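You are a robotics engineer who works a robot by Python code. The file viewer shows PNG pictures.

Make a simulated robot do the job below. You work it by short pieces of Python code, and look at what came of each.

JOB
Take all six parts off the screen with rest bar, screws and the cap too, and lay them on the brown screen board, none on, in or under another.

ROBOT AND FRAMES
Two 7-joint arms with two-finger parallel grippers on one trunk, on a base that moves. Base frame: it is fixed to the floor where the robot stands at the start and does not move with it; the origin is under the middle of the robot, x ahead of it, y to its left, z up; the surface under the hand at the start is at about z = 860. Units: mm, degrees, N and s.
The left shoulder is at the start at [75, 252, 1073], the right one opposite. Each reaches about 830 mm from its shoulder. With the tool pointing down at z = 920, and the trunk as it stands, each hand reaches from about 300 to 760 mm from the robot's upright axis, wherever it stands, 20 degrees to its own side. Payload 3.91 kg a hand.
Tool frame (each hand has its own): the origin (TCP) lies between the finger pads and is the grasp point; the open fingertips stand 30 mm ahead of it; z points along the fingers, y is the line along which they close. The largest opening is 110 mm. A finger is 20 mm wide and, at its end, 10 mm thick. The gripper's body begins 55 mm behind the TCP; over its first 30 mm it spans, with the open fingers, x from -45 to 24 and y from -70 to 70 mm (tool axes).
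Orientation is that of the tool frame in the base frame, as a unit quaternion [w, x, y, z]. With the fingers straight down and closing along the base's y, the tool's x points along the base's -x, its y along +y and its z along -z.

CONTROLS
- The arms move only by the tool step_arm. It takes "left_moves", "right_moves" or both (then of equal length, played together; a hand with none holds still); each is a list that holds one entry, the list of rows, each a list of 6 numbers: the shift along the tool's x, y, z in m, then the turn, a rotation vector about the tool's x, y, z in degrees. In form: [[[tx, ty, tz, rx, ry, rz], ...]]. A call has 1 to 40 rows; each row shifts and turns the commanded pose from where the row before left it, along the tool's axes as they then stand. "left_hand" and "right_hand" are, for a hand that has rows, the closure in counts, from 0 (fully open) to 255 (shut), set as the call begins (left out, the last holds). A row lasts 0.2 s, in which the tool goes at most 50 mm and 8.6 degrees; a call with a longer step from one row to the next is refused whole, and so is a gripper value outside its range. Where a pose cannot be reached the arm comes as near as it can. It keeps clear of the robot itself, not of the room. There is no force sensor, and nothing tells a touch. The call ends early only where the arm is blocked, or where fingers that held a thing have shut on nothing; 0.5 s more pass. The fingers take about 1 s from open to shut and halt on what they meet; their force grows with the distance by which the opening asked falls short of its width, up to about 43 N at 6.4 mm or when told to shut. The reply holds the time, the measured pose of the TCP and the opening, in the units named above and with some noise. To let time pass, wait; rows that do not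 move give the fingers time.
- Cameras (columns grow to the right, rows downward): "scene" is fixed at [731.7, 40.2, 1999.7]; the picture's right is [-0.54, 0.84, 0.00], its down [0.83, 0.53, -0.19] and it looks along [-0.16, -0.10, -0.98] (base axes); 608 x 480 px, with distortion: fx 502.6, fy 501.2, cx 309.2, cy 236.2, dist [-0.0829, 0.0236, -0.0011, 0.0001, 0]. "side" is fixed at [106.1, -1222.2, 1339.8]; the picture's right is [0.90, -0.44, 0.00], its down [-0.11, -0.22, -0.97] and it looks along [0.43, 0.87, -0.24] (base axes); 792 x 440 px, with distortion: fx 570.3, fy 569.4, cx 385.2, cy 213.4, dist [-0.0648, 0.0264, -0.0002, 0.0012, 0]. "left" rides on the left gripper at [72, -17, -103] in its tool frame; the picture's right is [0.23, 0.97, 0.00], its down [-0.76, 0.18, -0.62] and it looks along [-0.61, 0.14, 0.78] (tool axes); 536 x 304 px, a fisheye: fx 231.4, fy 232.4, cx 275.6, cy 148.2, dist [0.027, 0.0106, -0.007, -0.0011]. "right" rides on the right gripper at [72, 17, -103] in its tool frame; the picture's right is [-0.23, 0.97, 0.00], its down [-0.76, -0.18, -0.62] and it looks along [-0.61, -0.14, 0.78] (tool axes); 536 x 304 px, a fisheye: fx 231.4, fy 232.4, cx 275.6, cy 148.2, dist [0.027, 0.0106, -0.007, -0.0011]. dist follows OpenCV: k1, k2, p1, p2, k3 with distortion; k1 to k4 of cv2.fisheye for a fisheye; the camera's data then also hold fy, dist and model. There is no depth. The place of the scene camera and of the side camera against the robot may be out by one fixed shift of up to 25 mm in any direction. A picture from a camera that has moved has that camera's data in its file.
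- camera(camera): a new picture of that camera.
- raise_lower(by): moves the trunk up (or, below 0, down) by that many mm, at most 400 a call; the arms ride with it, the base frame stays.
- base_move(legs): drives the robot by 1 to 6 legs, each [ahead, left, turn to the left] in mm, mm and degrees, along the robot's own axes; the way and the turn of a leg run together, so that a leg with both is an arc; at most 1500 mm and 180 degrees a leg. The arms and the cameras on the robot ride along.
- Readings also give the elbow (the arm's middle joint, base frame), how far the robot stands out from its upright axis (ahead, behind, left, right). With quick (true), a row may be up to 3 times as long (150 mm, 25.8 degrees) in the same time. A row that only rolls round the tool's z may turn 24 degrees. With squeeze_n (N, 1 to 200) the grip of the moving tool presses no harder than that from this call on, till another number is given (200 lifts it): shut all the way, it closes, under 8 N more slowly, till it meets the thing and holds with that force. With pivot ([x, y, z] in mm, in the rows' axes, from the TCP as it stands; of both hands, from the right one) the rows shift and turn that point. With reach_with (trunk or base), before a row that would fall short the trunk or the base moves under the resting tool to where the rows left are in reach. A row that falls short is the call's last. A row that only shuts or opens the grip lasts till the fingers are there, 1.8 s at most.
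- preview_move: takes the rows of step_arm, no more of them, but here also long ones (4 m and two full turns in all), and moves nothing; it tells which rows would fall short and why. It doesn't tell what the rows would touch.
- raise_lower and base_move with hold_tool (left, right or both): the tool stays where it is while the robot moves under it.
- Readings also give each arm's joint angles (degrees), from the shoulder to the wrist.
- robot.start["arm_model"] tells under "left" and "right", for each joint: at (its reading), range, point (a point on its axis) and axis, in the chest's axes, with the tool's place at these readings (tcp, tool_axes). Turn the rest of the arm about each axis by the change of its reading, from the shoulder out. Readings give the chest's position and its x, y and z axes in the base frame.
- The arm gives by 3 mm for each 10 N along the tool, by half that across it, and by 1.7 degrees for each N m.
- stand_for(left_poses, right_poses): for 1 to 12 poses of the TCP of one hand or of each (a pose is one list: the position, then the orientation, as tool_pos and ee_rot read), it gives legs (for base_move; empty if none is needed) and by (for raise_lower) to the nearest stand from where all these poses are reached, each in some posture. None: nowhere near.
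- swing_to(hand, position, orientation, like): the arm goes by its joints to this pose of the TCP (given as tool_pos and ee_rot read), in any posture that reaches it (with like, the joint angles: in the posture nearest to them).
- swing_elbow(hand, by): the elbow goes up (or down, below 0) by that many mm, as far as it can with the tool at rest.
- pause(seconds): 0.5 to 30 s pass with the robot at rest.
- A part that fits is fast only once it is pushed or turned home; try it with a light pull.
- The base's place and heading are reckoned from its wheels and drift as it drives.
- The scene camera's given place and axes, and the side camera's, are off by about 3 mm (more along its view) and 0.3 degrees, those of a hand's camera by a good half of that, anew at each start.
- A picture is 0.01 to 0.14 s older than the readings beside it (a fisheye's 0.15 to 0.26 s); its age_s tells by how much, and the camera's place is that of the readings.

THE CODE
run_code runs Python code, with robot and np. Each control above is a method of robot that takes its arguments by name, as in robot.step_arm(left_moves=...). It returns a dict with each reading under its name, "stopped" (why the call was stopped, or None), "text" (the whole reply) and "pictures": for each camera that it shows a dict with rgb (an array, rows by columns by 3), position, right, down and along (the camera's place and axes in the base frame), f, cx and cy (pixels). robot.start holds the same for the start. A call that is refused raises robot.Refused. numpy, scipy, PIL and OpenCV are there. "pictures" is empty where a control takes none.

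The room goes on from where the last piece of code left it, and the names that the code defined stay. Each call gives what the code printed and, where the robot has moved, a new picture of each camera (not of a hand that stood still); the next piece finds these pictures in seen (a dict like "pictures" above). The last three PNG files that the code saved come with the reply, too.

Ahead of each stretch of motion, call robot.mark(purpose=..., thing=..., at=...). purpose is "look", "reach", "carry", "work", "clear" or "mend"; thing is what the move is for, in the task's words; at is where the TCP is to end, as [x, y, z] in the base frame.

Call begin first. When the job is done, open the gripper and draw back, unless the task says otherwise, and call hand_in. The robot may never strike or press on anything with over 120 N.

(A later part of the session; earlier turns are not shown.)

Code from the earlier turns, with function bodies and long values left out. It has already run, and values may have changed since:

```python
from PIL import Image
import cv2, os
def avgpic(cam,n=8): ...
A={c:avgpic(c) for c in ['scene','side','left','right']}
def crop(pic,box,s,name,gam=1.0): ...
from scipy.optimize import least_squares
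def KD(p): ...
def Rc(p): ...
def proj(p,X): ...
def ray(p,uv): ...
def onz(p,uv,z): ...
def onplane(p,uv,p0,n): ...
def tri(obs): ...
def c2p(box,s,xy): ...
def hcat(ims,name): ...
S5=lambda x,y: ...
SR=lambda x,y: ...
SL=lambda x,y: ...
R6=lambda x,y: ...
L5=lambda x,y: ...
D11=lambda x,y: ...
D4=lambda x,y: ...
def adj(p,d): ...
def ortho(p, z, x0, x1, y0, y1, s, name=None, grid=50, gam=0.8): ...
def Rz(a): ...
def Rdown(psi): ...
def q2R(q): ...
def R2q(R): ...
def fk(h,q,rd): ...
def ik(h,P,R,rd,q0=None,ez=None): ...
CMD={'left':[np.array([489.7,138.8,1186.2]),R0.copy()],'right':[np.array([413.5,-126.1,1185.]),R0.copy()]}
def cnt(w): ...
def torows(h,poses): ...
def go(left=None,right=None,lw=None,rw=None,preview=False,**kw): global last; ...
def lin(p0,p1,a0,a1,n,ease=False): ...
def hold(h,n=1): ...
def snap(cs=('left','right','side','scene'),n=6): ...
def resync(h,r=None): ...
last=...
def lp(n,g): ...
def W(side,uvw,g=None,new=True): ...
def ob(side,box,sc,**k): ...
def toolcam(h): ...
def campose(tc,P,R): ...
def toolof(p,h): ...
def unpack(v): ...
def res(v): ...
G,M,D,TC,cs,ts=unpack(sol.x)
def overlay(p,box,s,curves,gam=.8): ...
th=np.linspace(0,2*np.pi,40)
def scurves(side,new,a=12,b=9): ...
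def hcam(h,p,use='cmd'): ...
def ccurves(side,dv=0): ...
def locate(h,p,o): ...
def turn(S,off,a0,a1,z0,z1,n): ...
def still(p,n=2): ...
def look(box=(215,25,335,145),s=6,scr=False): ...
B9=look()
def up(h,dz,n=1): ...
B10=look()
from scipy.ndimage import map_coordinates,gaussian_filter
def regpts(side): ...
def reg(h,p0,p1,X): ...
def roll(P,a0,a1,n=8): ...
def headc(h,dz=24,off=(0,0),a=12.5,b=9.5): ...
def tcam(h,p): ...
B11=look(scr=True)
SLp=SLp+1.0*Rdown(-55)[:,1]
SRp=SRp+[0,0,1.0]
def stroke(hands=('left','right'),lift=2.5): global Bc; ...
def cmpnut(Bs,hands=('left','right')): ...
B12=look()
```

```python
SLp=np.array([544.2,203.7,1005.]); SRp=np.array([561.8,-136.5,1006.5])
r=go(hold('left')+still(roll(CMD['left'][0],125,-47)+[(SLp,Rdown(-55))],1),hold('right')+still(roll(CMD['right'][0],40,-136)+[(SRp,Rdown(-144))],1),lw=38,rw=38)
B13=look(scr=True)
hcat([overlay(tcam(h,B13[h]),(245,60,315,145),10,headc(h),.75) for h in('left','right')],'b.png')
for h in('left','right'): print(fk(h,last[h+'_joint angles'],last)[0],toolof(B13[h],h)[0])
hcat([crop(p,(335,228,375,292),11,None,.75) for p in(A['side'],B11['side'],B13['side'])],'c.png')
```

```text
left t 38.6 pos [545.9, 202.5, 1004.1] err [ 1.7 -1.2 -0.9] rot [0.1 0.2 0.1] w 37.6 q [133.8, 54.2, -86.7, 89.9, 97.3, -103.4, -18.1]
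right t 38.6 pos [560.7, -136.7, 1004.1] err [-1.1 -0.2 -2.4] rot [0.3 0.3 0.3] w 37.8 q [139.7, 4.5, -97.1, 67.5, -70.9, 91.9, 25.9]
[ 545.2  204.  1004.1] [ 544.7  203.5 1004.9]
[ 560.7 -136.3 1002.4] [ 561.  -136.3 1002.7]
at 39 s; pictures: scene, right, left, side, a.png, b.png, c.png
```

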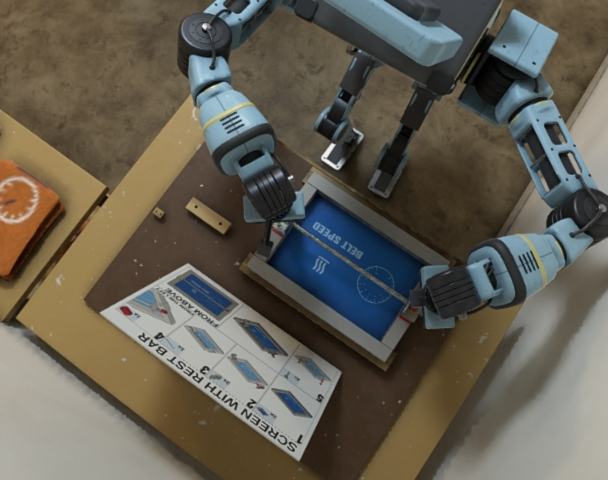

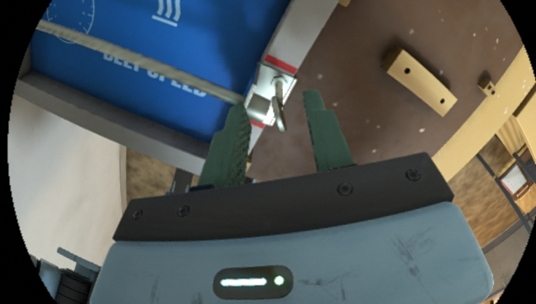

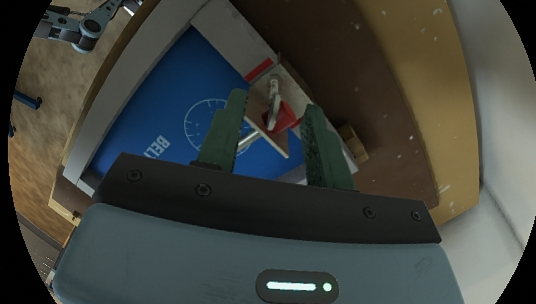

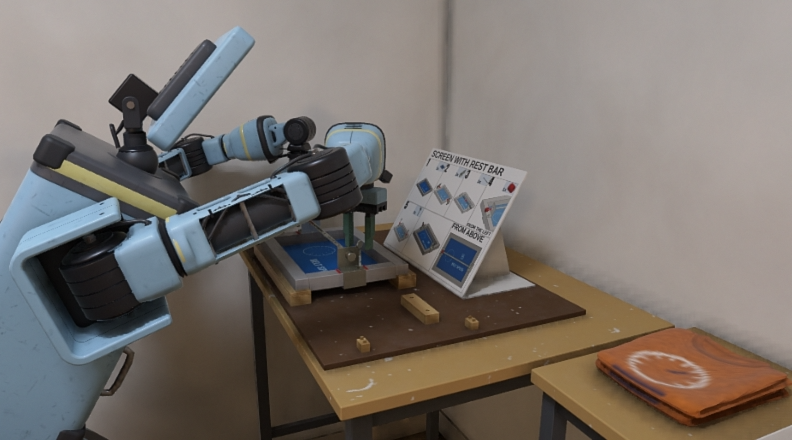

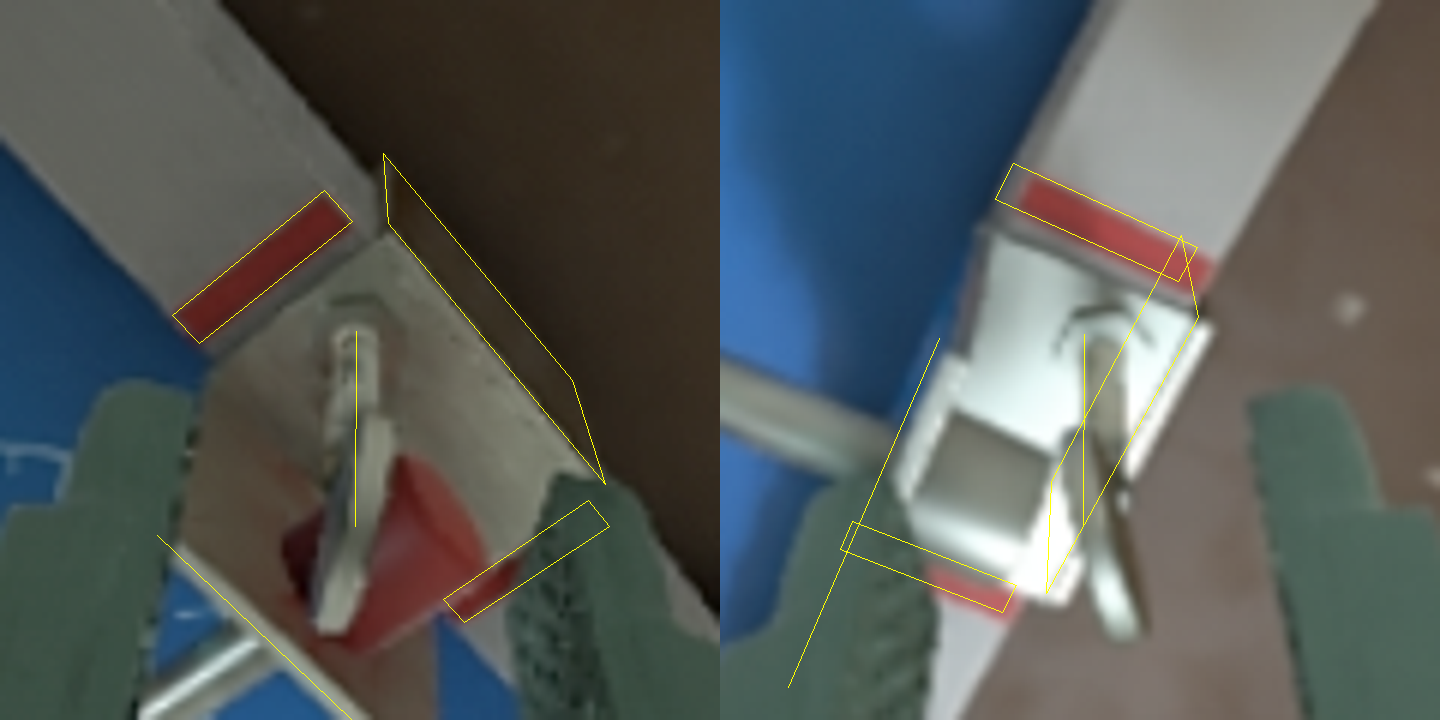

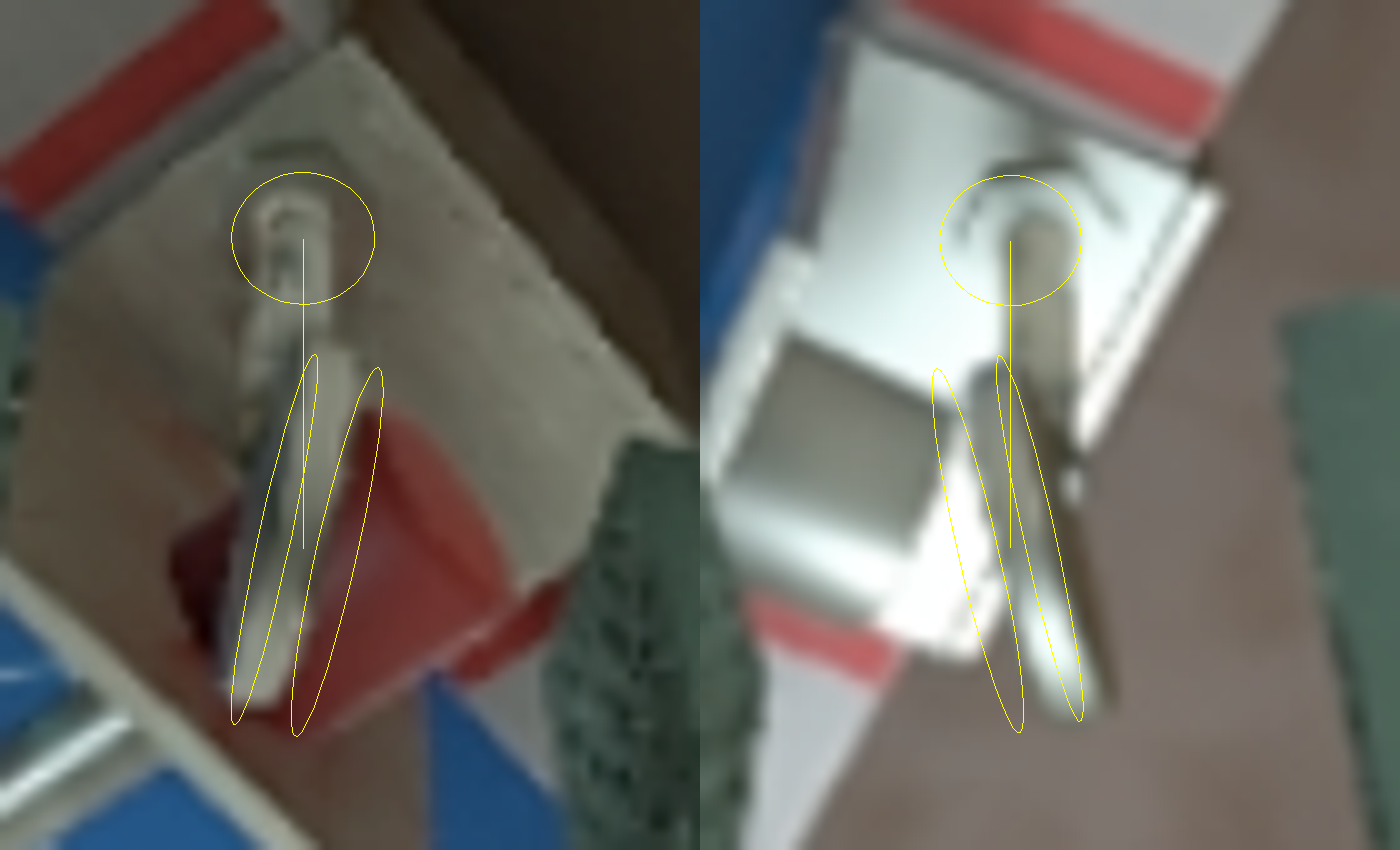

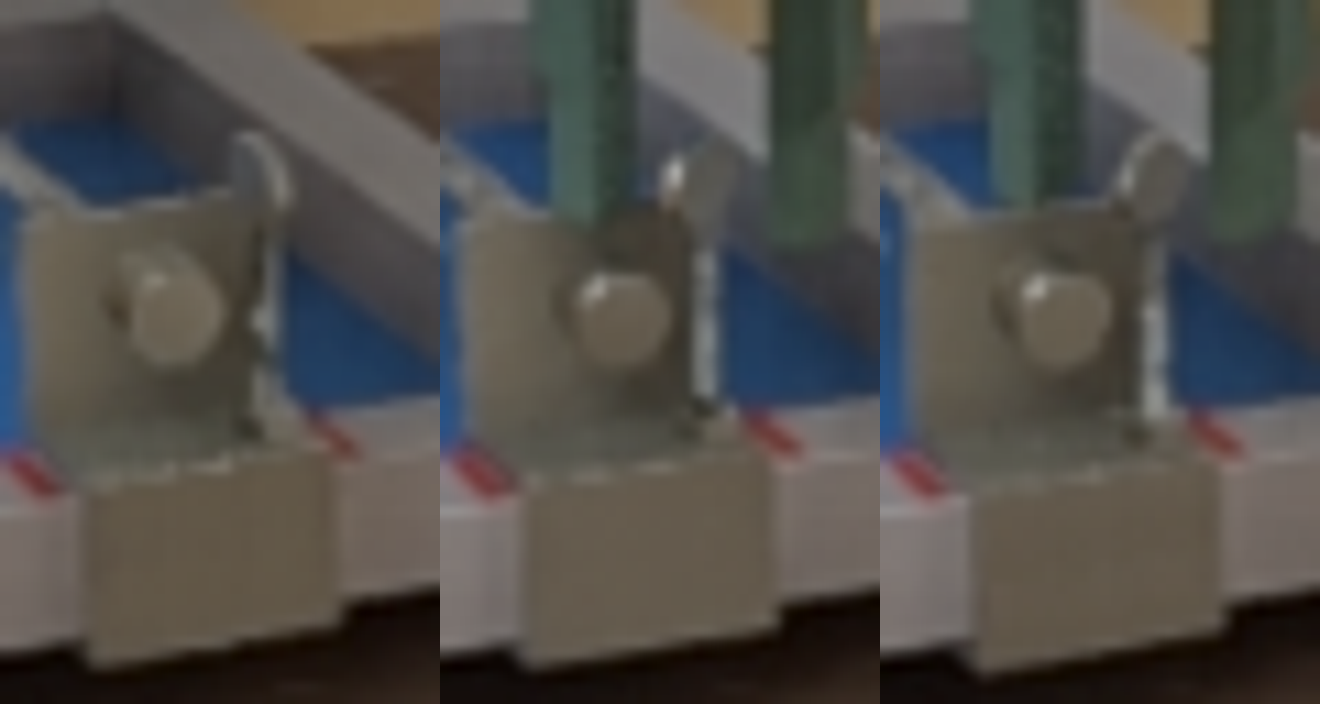

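```python
S={'left':SLp+Rdown(-55)@[1.0,-1.0,0],'right':SRp+Rdown(-144)@[.7,2.0,0]}; AN={'left':-55,'right':-143}
def meas(h,B=None):
    v=[np.array(last[h+'_tool_pos']),fk(h,last[h+'_joint angles'],last)[0]]
    if B: v.append(toolof(B[h],h)[0])
    return np.mean(v,0)
def stroke(hands=('left','right'),lift=4):
    global Bc,Be
    kw={h[0]+'w':0 for h in hands}
    r=go(**{h:[(S[h],Rdown(AN[h]))]*3 for h in hands},**kw)
    Bc=snap(hands,4); z0={h:meas(h,Bc) for h in hands}
    assert all(1<r[h+'_gripper_width']<6 for h in hands)
    r=go(**{h:still(roll(S[h],AN[h],AN[h]+172)+[(S[h]+[0,0,lift],Rdown(AN[h]+180))],2) for h in hands})
    Be=look()
    for h in hands: print(h,'start',z0[h],'rise',meas(h,Be)-z0[h])
stroke(); B14=Be; cmpnut([B12,Bc,Be])
```

```text
left t 39.3 pos [544.2, 204.9, 1004.3] err [ 1.4  1.  -0.7] rot [0.2 0.2 0.1] w 2.9 q [133.8, 54.5, -86.7, 90.4, 97.3, -103.4, -17.8]
right t 39.3 pos [563.5, -137.9, 1003.3] err [-0.  -0.2 -3.2] rot [0.1 0.3 0.2] w 2.7 q [139.6, 4.5, -97.0, 67.0, -71.0, 92.0, 24.4]
left t 41.7 pos [543.9, 204.3, 1006.7] err [ 1.1  0.4 -2.3] rot [ 0.2  0.4 -0. ] w 2.9 q [139.7, 54.3, -94.8, 90.1, 100.7, -100.3, 161.4]
right t 41.7 pos [563.7, -137.4, 1005.1] err [ 0.2  0.3 -5.4] rot [-0.2  0.3  0.3] w 2.7 q [132.7, 4.3, -85.1, 66.7, -81.9, 99.8, -153.9]
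left start [ 544.2  205.1 1004.1] rise [ 0.  -0.5  2.6]
right start [ 563.1 -137.3 1002.8] rise [ 0.  -0.4  2.2]
at 42 s; pictures: scene, right, left, side, a.png, c.png, b.png
```

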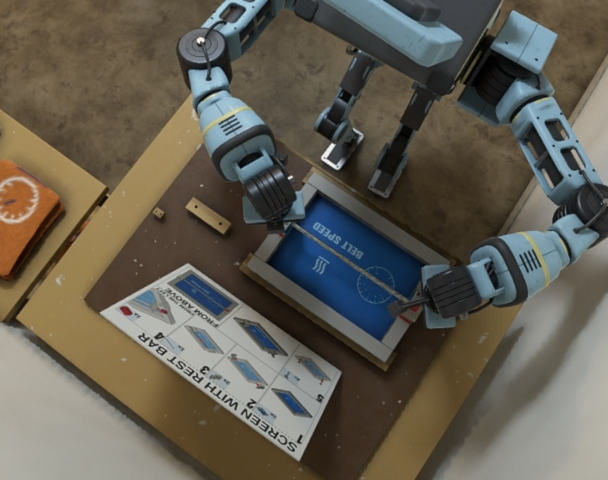

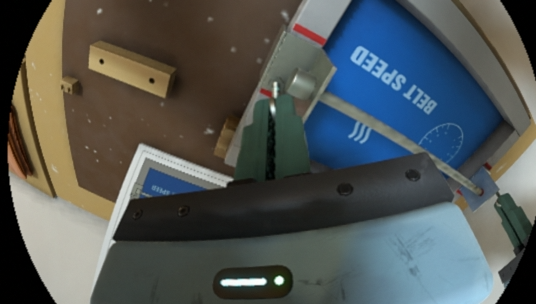

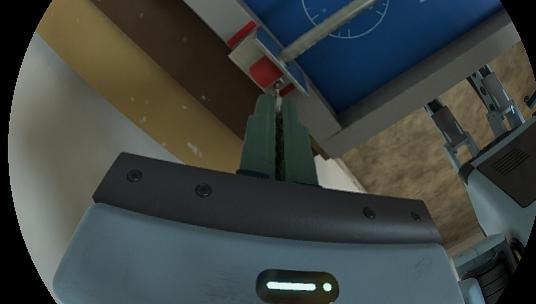

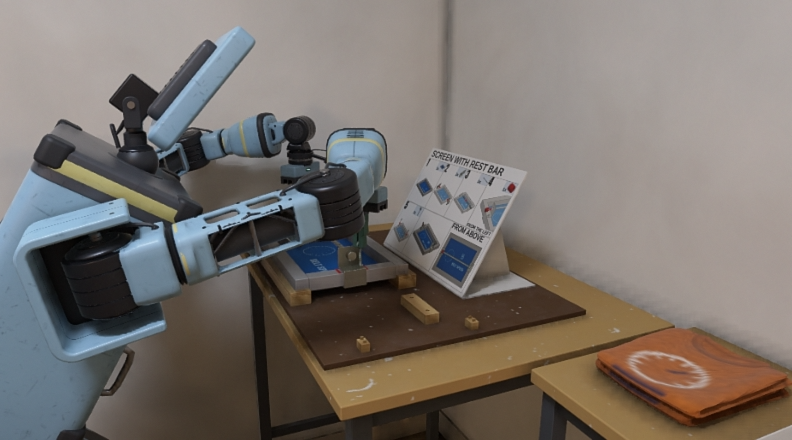

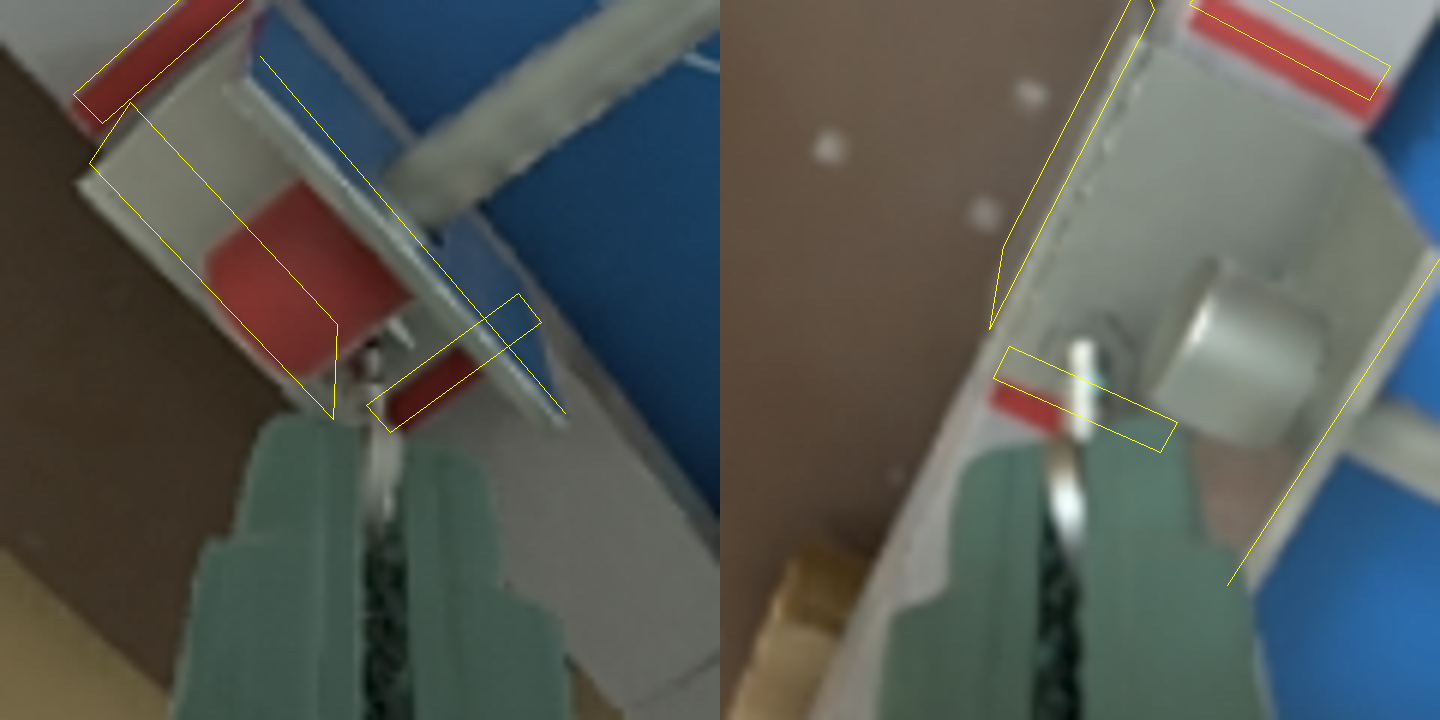

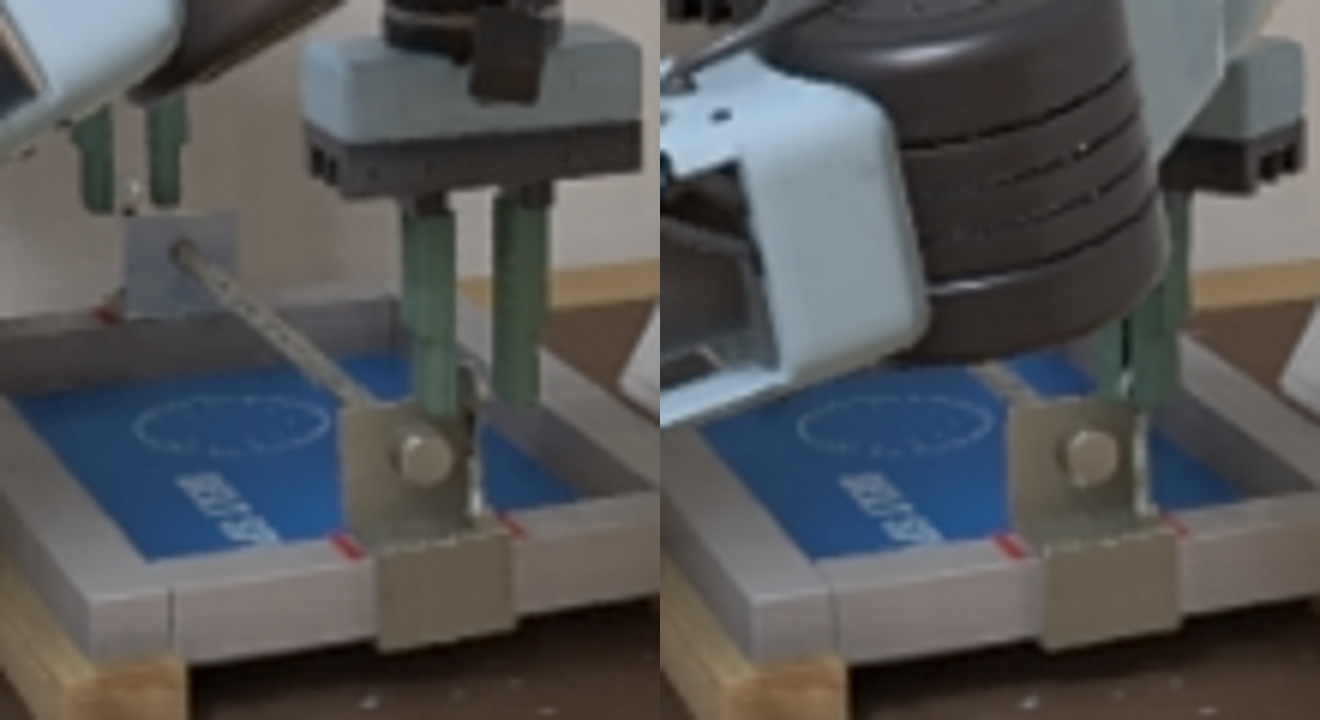

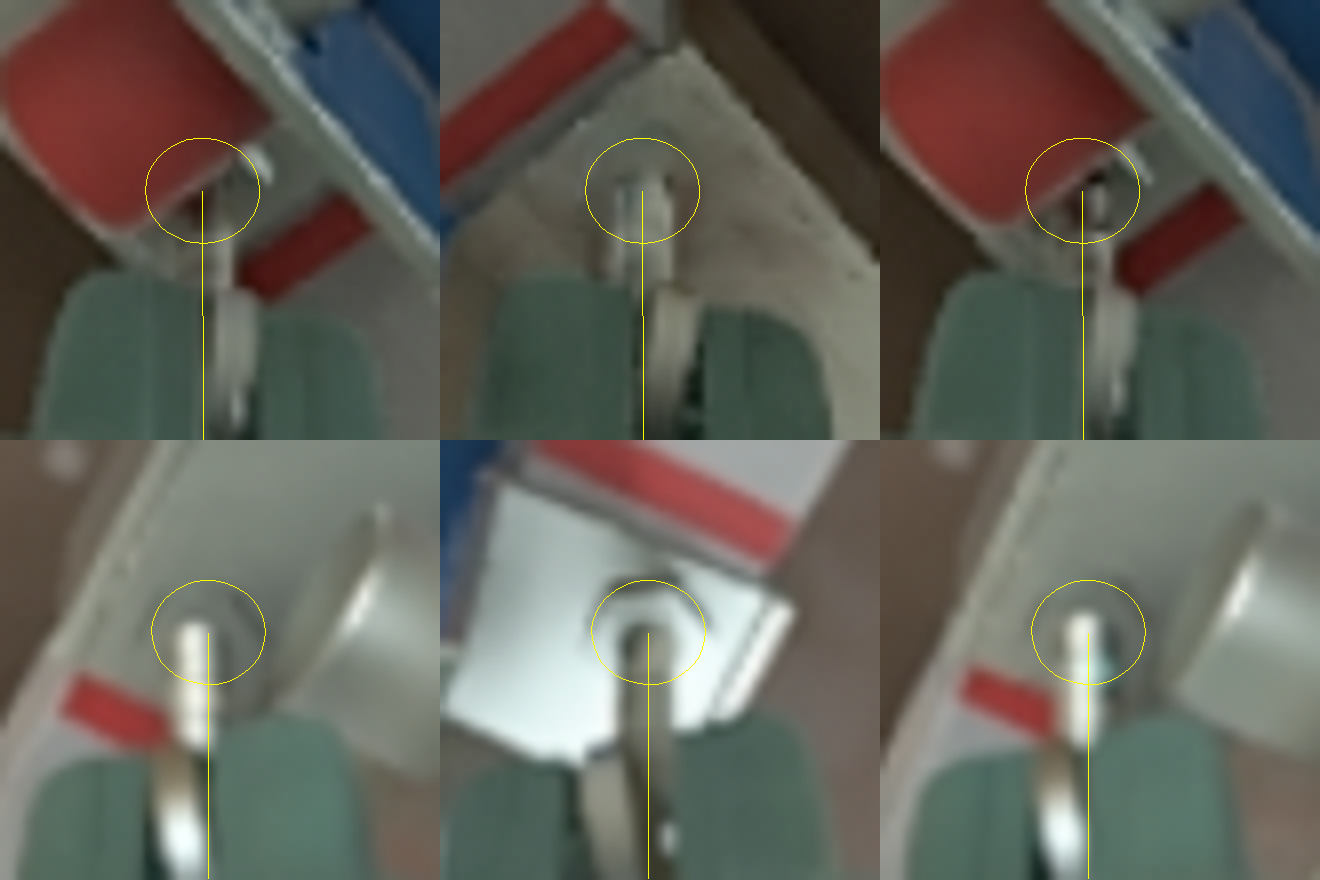

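```python
def back(hands=('left','right')):
    global Bo
    kw={h[0]+'w':38 for h in hands}
    r=go(**{h:[(S[h],CMD[h][1])]*2+roll(S[h],AN[h]+180,AN[h]) for h in hands},**kw)
    Bo=snap(n=4)
S['left']=S['left']+[0,0,.3]; S['right']=S['right']+[-.5,.3,1.0]
back(); stroke(); B15=Be; cmpnut([B14,Bc,Be])
```

```text
left t 44.2 pos [544.4, 203.6, 1003.8] err [ 1.6 -0.3 -1.5] rot [ 0.1  0.5 -0.1] w 37.8 q [134.3, 54.4, -87.3, 90.3, 97.8, -103.2, -18.0]
right t 44.2 pos [562.3, -137.9, 1003.5] err [-0.7 -0.5 -4. ] rot [0.1 0.1 0.1] w 37.7 q [139.3, 4.6, -96.4, 67.3, -71.7, 92.4, 25.1]
left t 45.5 pos [544.5, 204.0, 1003.6] err [ 1.7  0.1 -1.7] rot [ 0.3  0.3 -0. ] w 2.7 q [134.3, 54.4, -87.3, 90.4, 97.6, -103.2, -18.0]
right t 45.5 pos [562.4, -138.1, 1003.6] err [-0.6 -0.7 -3.9] rot [0.1 0.1 0.1] w 2.5 q [139.3, 4.6, -96.4, 67.4, -71.7, 92.5, 25.0]
left t 47.8 pos [543.7, 205.0, 1005.9] err [ 0.9  1.1 -3.4] rot [0.3 0.4 0.1] w 2.7 q [140.2, 54.2, -95.4, 90.2, 101.0, -100.1, 161.6]
right t 47.8 pos [562.9, -136.7, 1005.3] err [-0.1  0.7 -6.2] rot [-0.2 -0.2  0.4] w 2.5 q [133.3, 4.5, -85.7, 67.3, -81.4, 99.3, -153.7]
left start [ 543.8  203.5 1004.1] rise [-0.1  0.6  2. ]
right start [ 562.  -138.3 1003.3] rise [0.  1.3 2. ]
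at 48 s; pictures: scene, side, a.png, c.png, b.png
```

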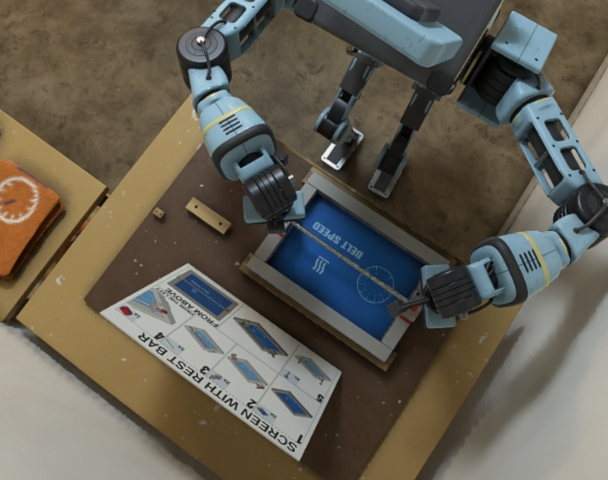

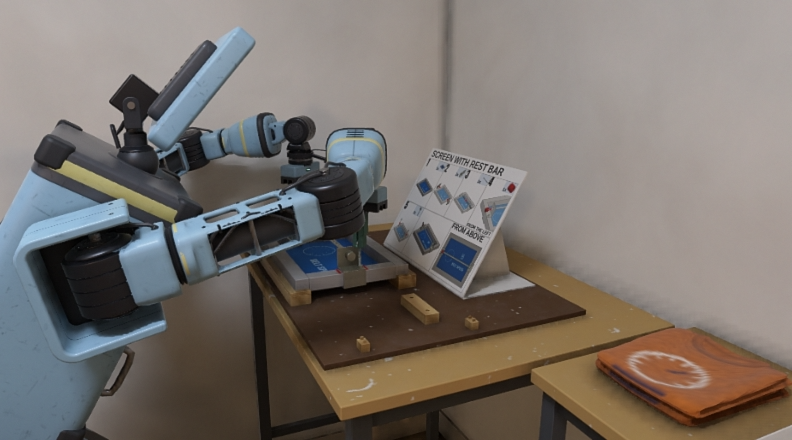

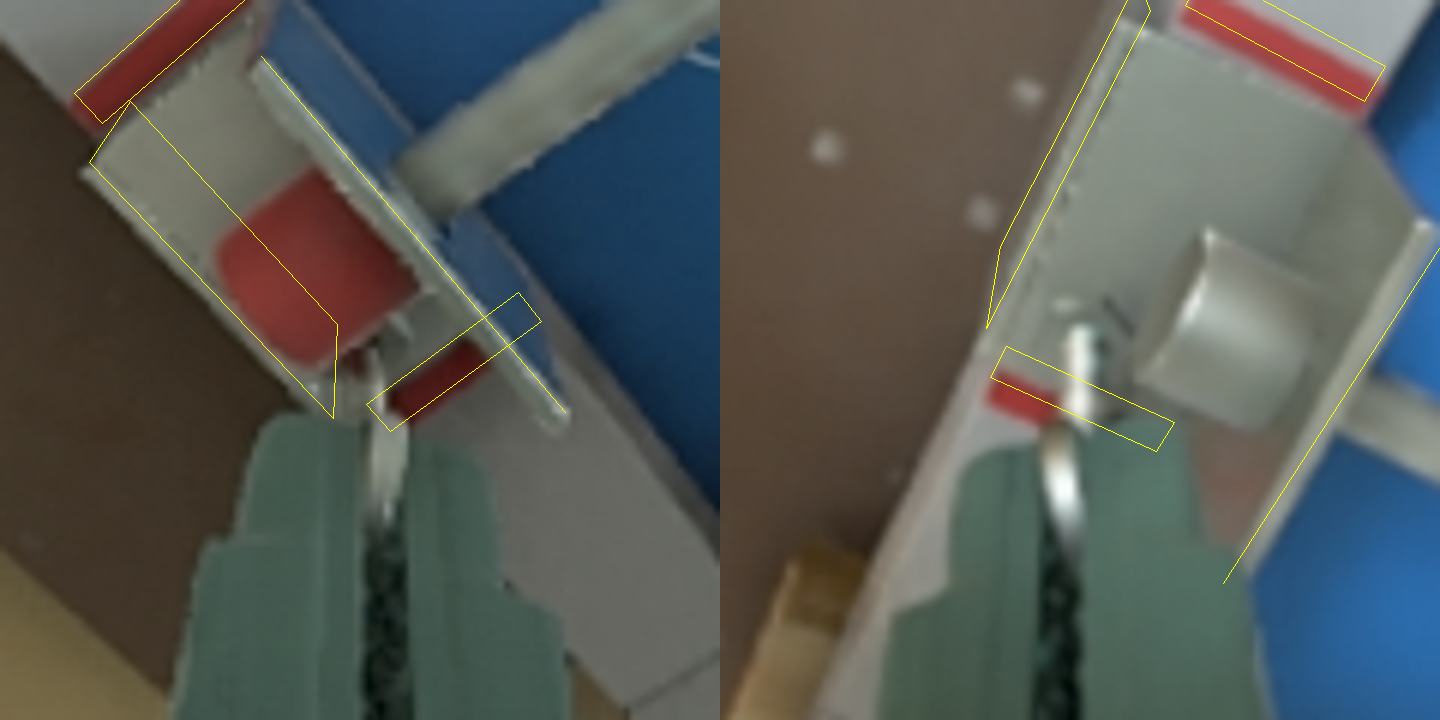

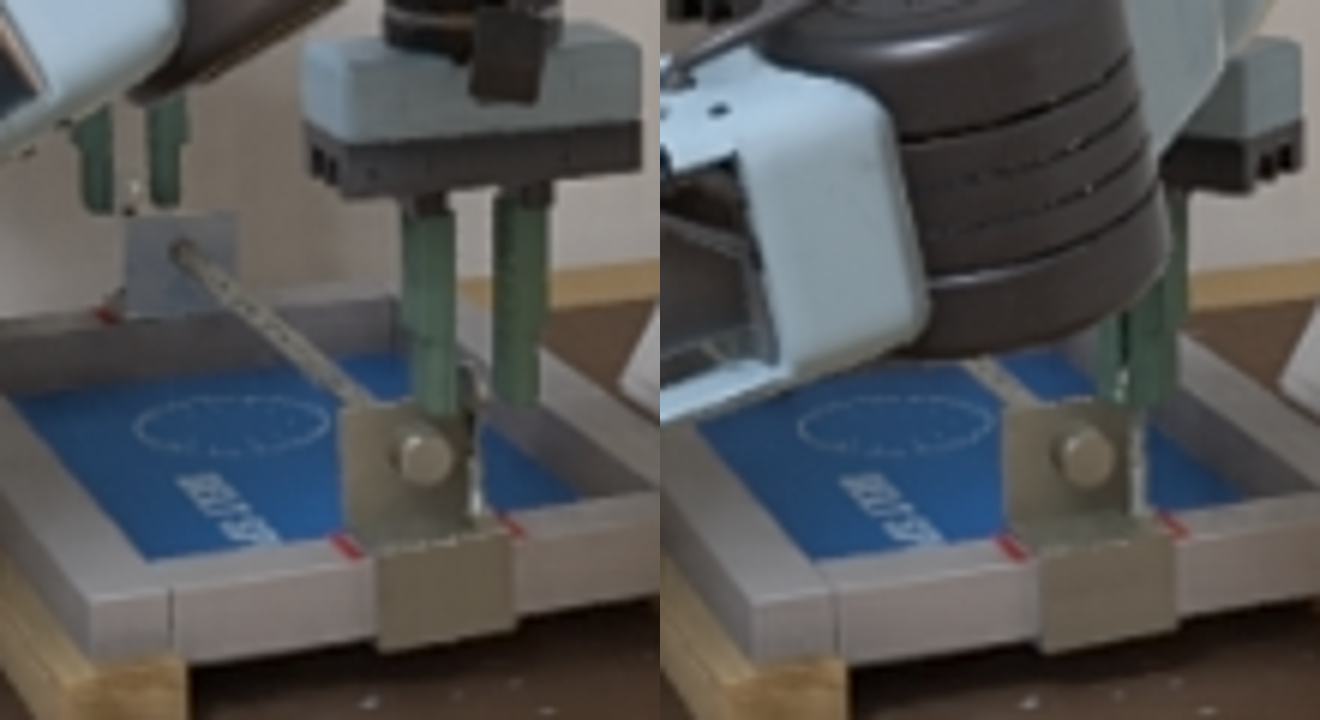

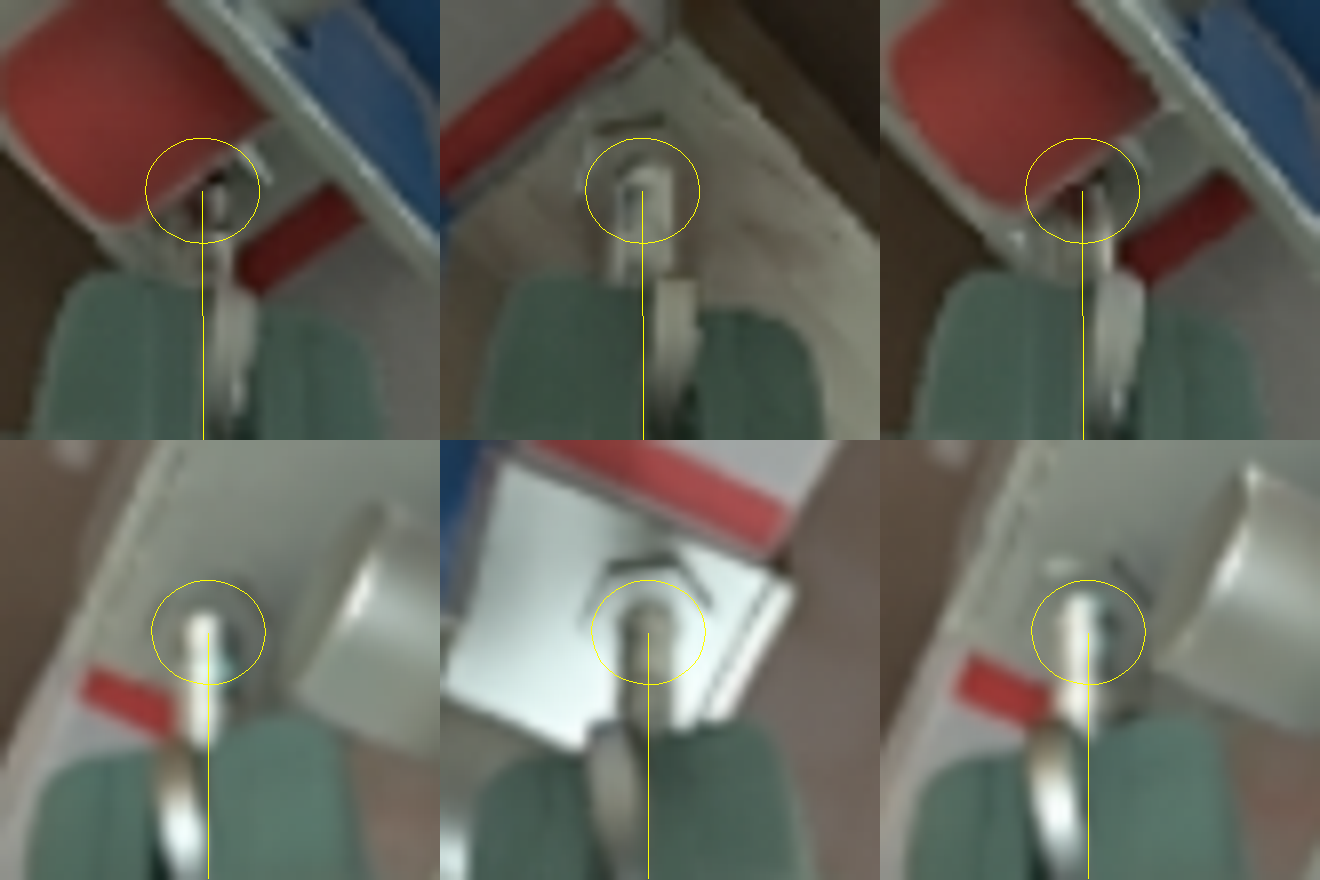

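```python
def rez(hands=('left','right')):
    for h in hands:
        z=meas(h,Bo)[2]; CMD[h][0][2]=z; S[h]=CMD[h][0].copy()
S['left']=S['left']+CMD['left'][1]@[1.2,0,-1.5]; S['right']=S['right']+CMD['right'][1]@[2.0,0,-2.0]
back(); rez(); stroke(lift=.6); B16=(Bo,Bc,Be)
for h in S: S[h]=S[h]+[0,0,.6]
back(); rez(); stroke(); B17=(Bo,Bc,Be); cmpnut([B16[1],Bc,Be])
hcat([crop(p,(335,228,375,292),11,None,.75) for p in(B13['side'],B16[0]['side'],Bo['side'])],'c.png')
```

```text
left t 50.3 pos [543.0, 201.8, 1006.9] err [-0.5 -1.2  0.1] rot [0.  0.5 0.1] w 37.6 q [133.9, 54.2, -86.7, 90.1, 97.6, -103.7, -17.7]
right t 50.3 pos [561.4, -138.0, 1007.5] err [-0.   0.6 -2. ] rot [0.1 0.1 0.1] w 37.8 q [139.0, 4.8, -95.5, 67.6, -72.0, 93.0, 25.2]
left t 51.4 pos [543.1, 202.3, 1006.6] err [-0.4 -0.7 -0.6] rot [-0.1  0.5 -0. ] w 2.8 q [133.8, 54.2, -86.6, 90.0, 97.7, -103.7, -17.9]
right t 51.4 pos [561.5, -138.1, 1007.5] err [0.1 0.5 0.5] rot [0.1 0.1 0.1] w 2.8 q [139.0, 4.8, -95.5, 67.5, -72.1, 93.0, 25.1]
left t 53.7 pos [542.6, 204.4, 1006.6] err [-0.9  1.4 -1.2] rot [0.3 0.1 0.5] w 2.8 q [139.3, 54.2, -94.1, 90.3, 100.1, -100.6, 162.3]
right t 53.7 pos [559.7, -137.3, 1007.5] err [-1.7  1.3 -0.1] rot [0.  0.  0.2] w 2.8 q [132.7, 4.9, -84.6, 67.9, -81.8, 100.0, -153.1]
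left start [ 543.7  203.  1006.9] rise [-0.4  1.   0.4]
right start [ 561.1 -138.4 1007.1] rise [-1.9  0.1  0.6]
left t 56.6 pos [543.8, 203.0, 1007.3] err [ 0.3  0.  -0.5] rot [-0.1  0.5 -0.4] w 37.5 q [134.6, 54.2, -87.8, 89.9, 98.1, -103.1, -18.4]
right t 56.6 pos [559.6, -137.3, 1006.0] err [-1.8  1.3 -1.6] rot [ 0.   0.3 -0. ] w 37.5 q [139.3, 4.7, -96.1, 67.5, -71.7, 92.6, 25.1]
left t 57.8 pos [543.9, 202.9, 1007.4] err [ 0.4 -0.1  0.1] rot [0.1 0.4 0.1] w 2.6 q [134.6, 54.2, -87.8, 90.0, 98.0, -103.1, -17.9]
right t 57.8 pos [559.7, -137.3, 1006.2] err [-1.7  1.3 -0.2] rot [-0.   0.1  0.1] w 2.7 q [139.3, 4.6, -96.2, 67.5, -71.8, 92.7, 25.1]
left t 60.2 pos [545.1, 202.6, 1009.0] err [ 1.6 -0.4 -2.3] rot [0.5 0.5 0.2] w 2.6 q [139.0, 53.9, -93.4, 89.9, 100.1, -101.4, 162.0]
right t 60.2 pos [561.4, -137.2, 1008.4] err [-0.   1.4 -2. ] rot [0.3 0.3 0.4] w 2.7 q [132.8, 4.9, -84.6, 67.6, -81.6, 99.9, -153.6]
left start [ 543.9  203.  1007.1] rise [0.4 0.5 1.9]
right start [ 560.4 -137.6 1006.6] rise [ 0.2 -0.1  1.5]
at 60 s; pictures: scene, side, a.png, b.png, c.png
```

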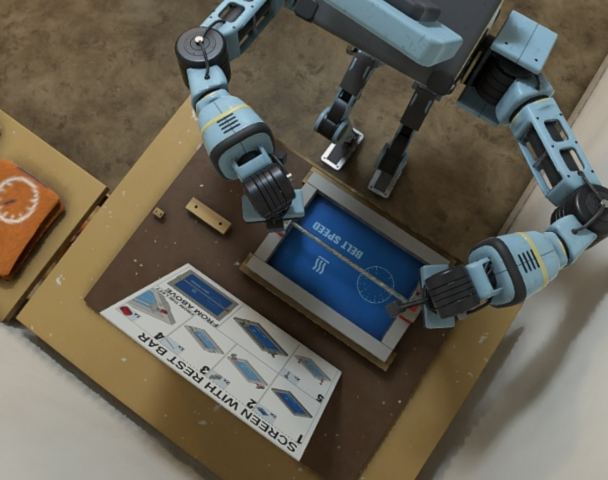

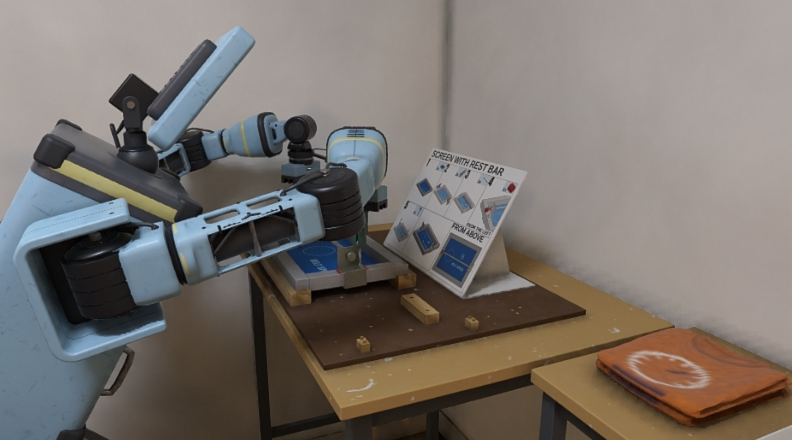

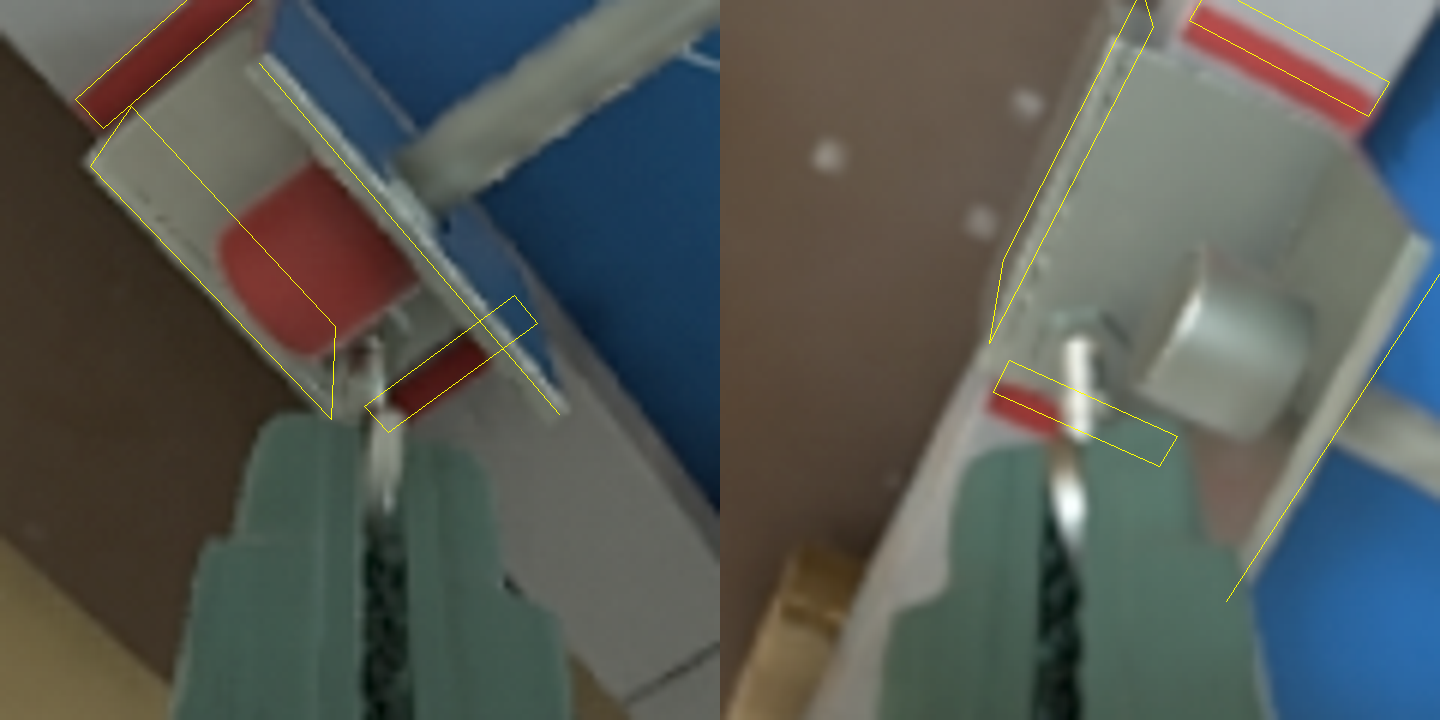

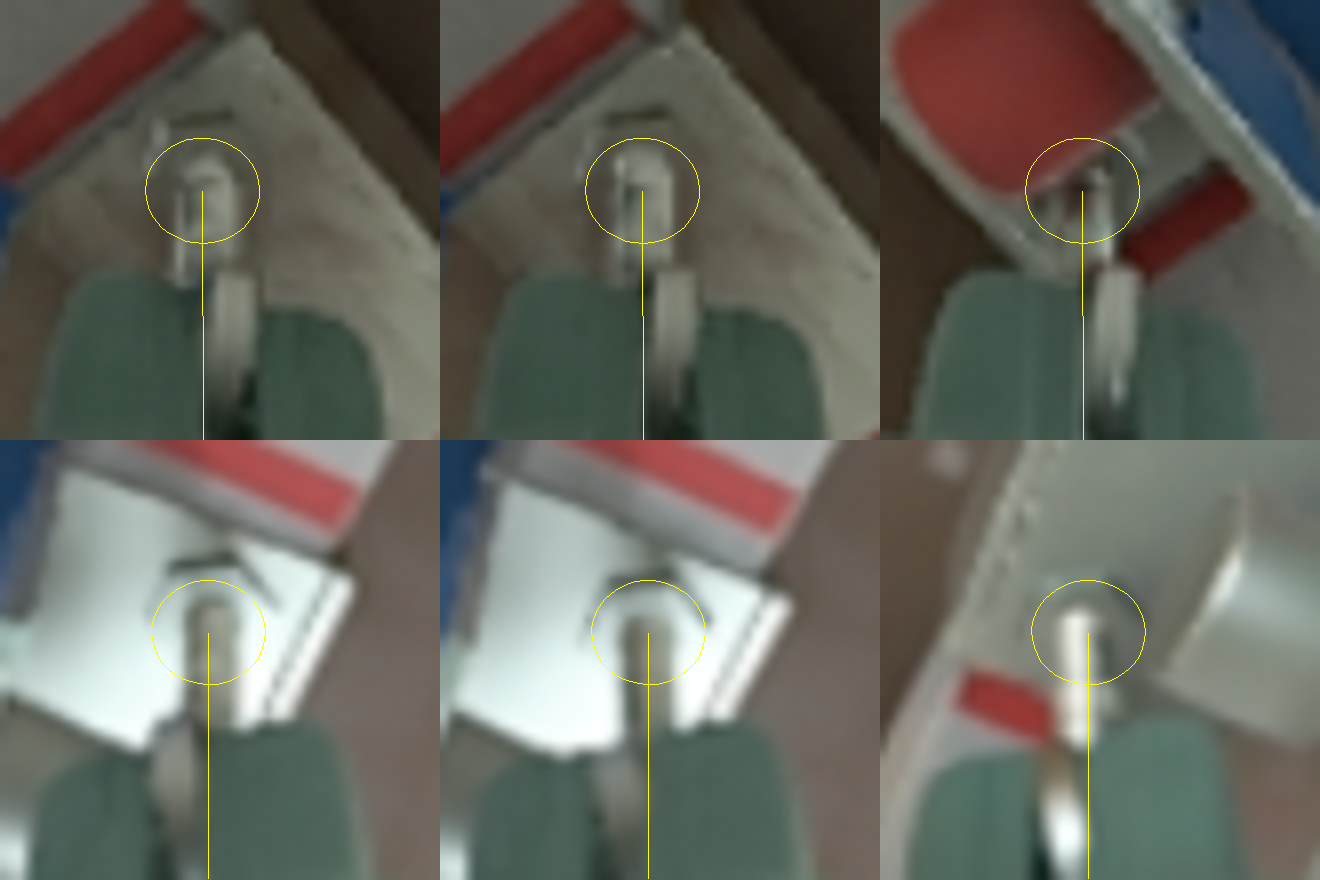

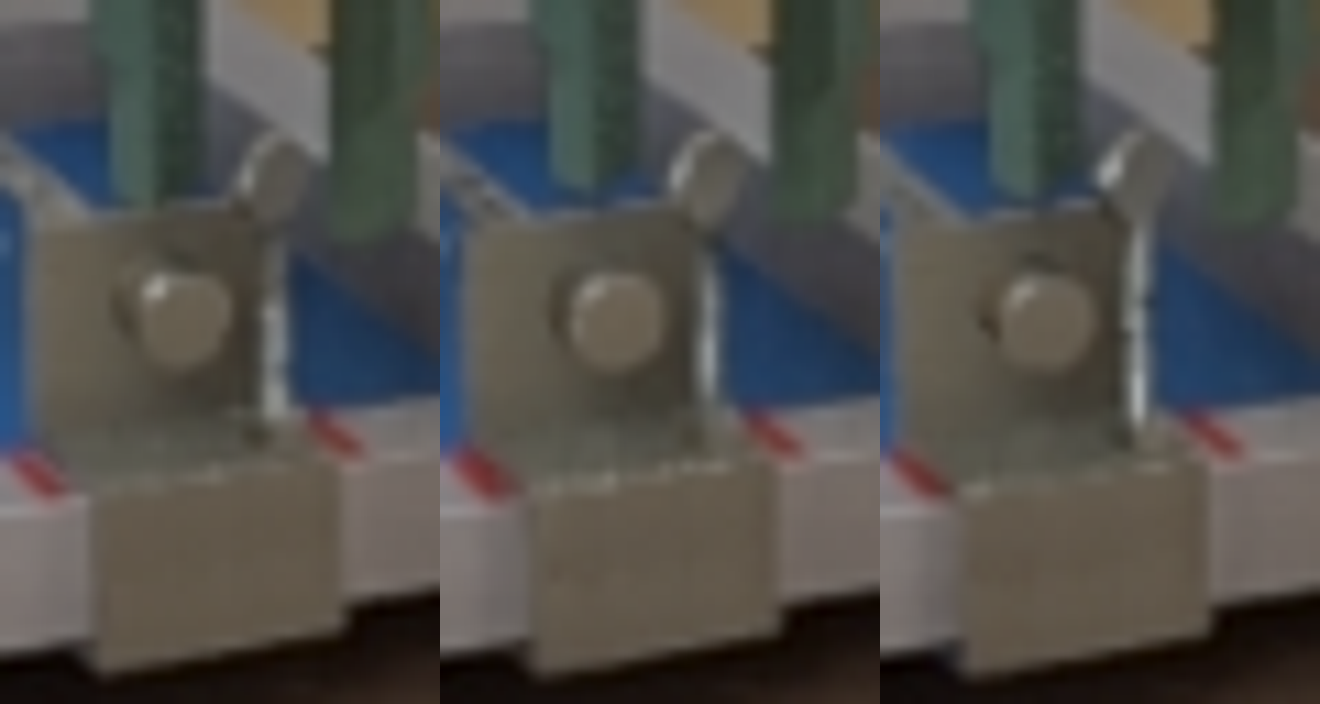

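```python
S['left']=S['left']+CMD['left'][1]@[.8,0,0]; S['right']=S['right']+[.3,0,.5]
Bp=Be; back(); rez(); stroke(); B18=(Bo,Bc,Be); cmpnut([Bp,Bc,Be])
hcat([crop(p,(335,228,375,292),11,None,.75) for p in(B13['side'],Bo['side'],Be['side'])],'c.png'); os.remove('a.png')
```

```text
left t 62.6 pos [545.8, 202.7, 1008.0] err [1.8 0.4 0.7] rot [0.1 0.2 0.1] w 37.6 q [133.7, 54.1, -86.3, 90.0, 97.3, -103.7, -17.8]
right t 62.6 pos [561.7, -138.5, 1007.3] err [-0.   0.1  0.4] rot [0.3 0.3 0.2] w 37.8 q [138.7, 4.7, -95.0, 67.0, -72.5, 93.4, 24.8]
left t 63.7 pos [545.6, 202.6, 1008.2] err [1.6 0.3 0.5] rot [0.  0.3 0.1] w 2.6 q [133.7, 54.0, -86.3, 89.9, 97.5, -103.8, -17.9]
right t 63.7 pos [561.4, -138.0, 1007.1] err [-0.3  0.6  0.2] rot [0.4 0.4 0.1] w 2.7 q [138.7, 4.8, -94.9, 67.3, -72.4, 93.4, 25.1]
left t 66.0 pos [545.2, 203.6, 1007.9] err [ 1.2  1.3 -3.8] rot [0.6 0.5 0.3] w 2.6 q [140.3, 53.7, -95.2, 89.5, 100.8, -100.7, 161.6]
right t 66.0 pos [562.0, -135.5, 1009.6] err [ 0.3  3.1 -1.3] rot [-0.6  0.4  0.6] w 2.7 q [133.1, 4.2, -84.9, 66.6, -81.5, 100.5, -154.0]
left start [ 544.8  202.9 1007.4] rise [0.5 0.7 1.3]
right start [ 561.2 -138.1 1006.6] rise [0.1 0.9 2.4]
at 66 s; pictures: scene, side, b.png, c.png
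```

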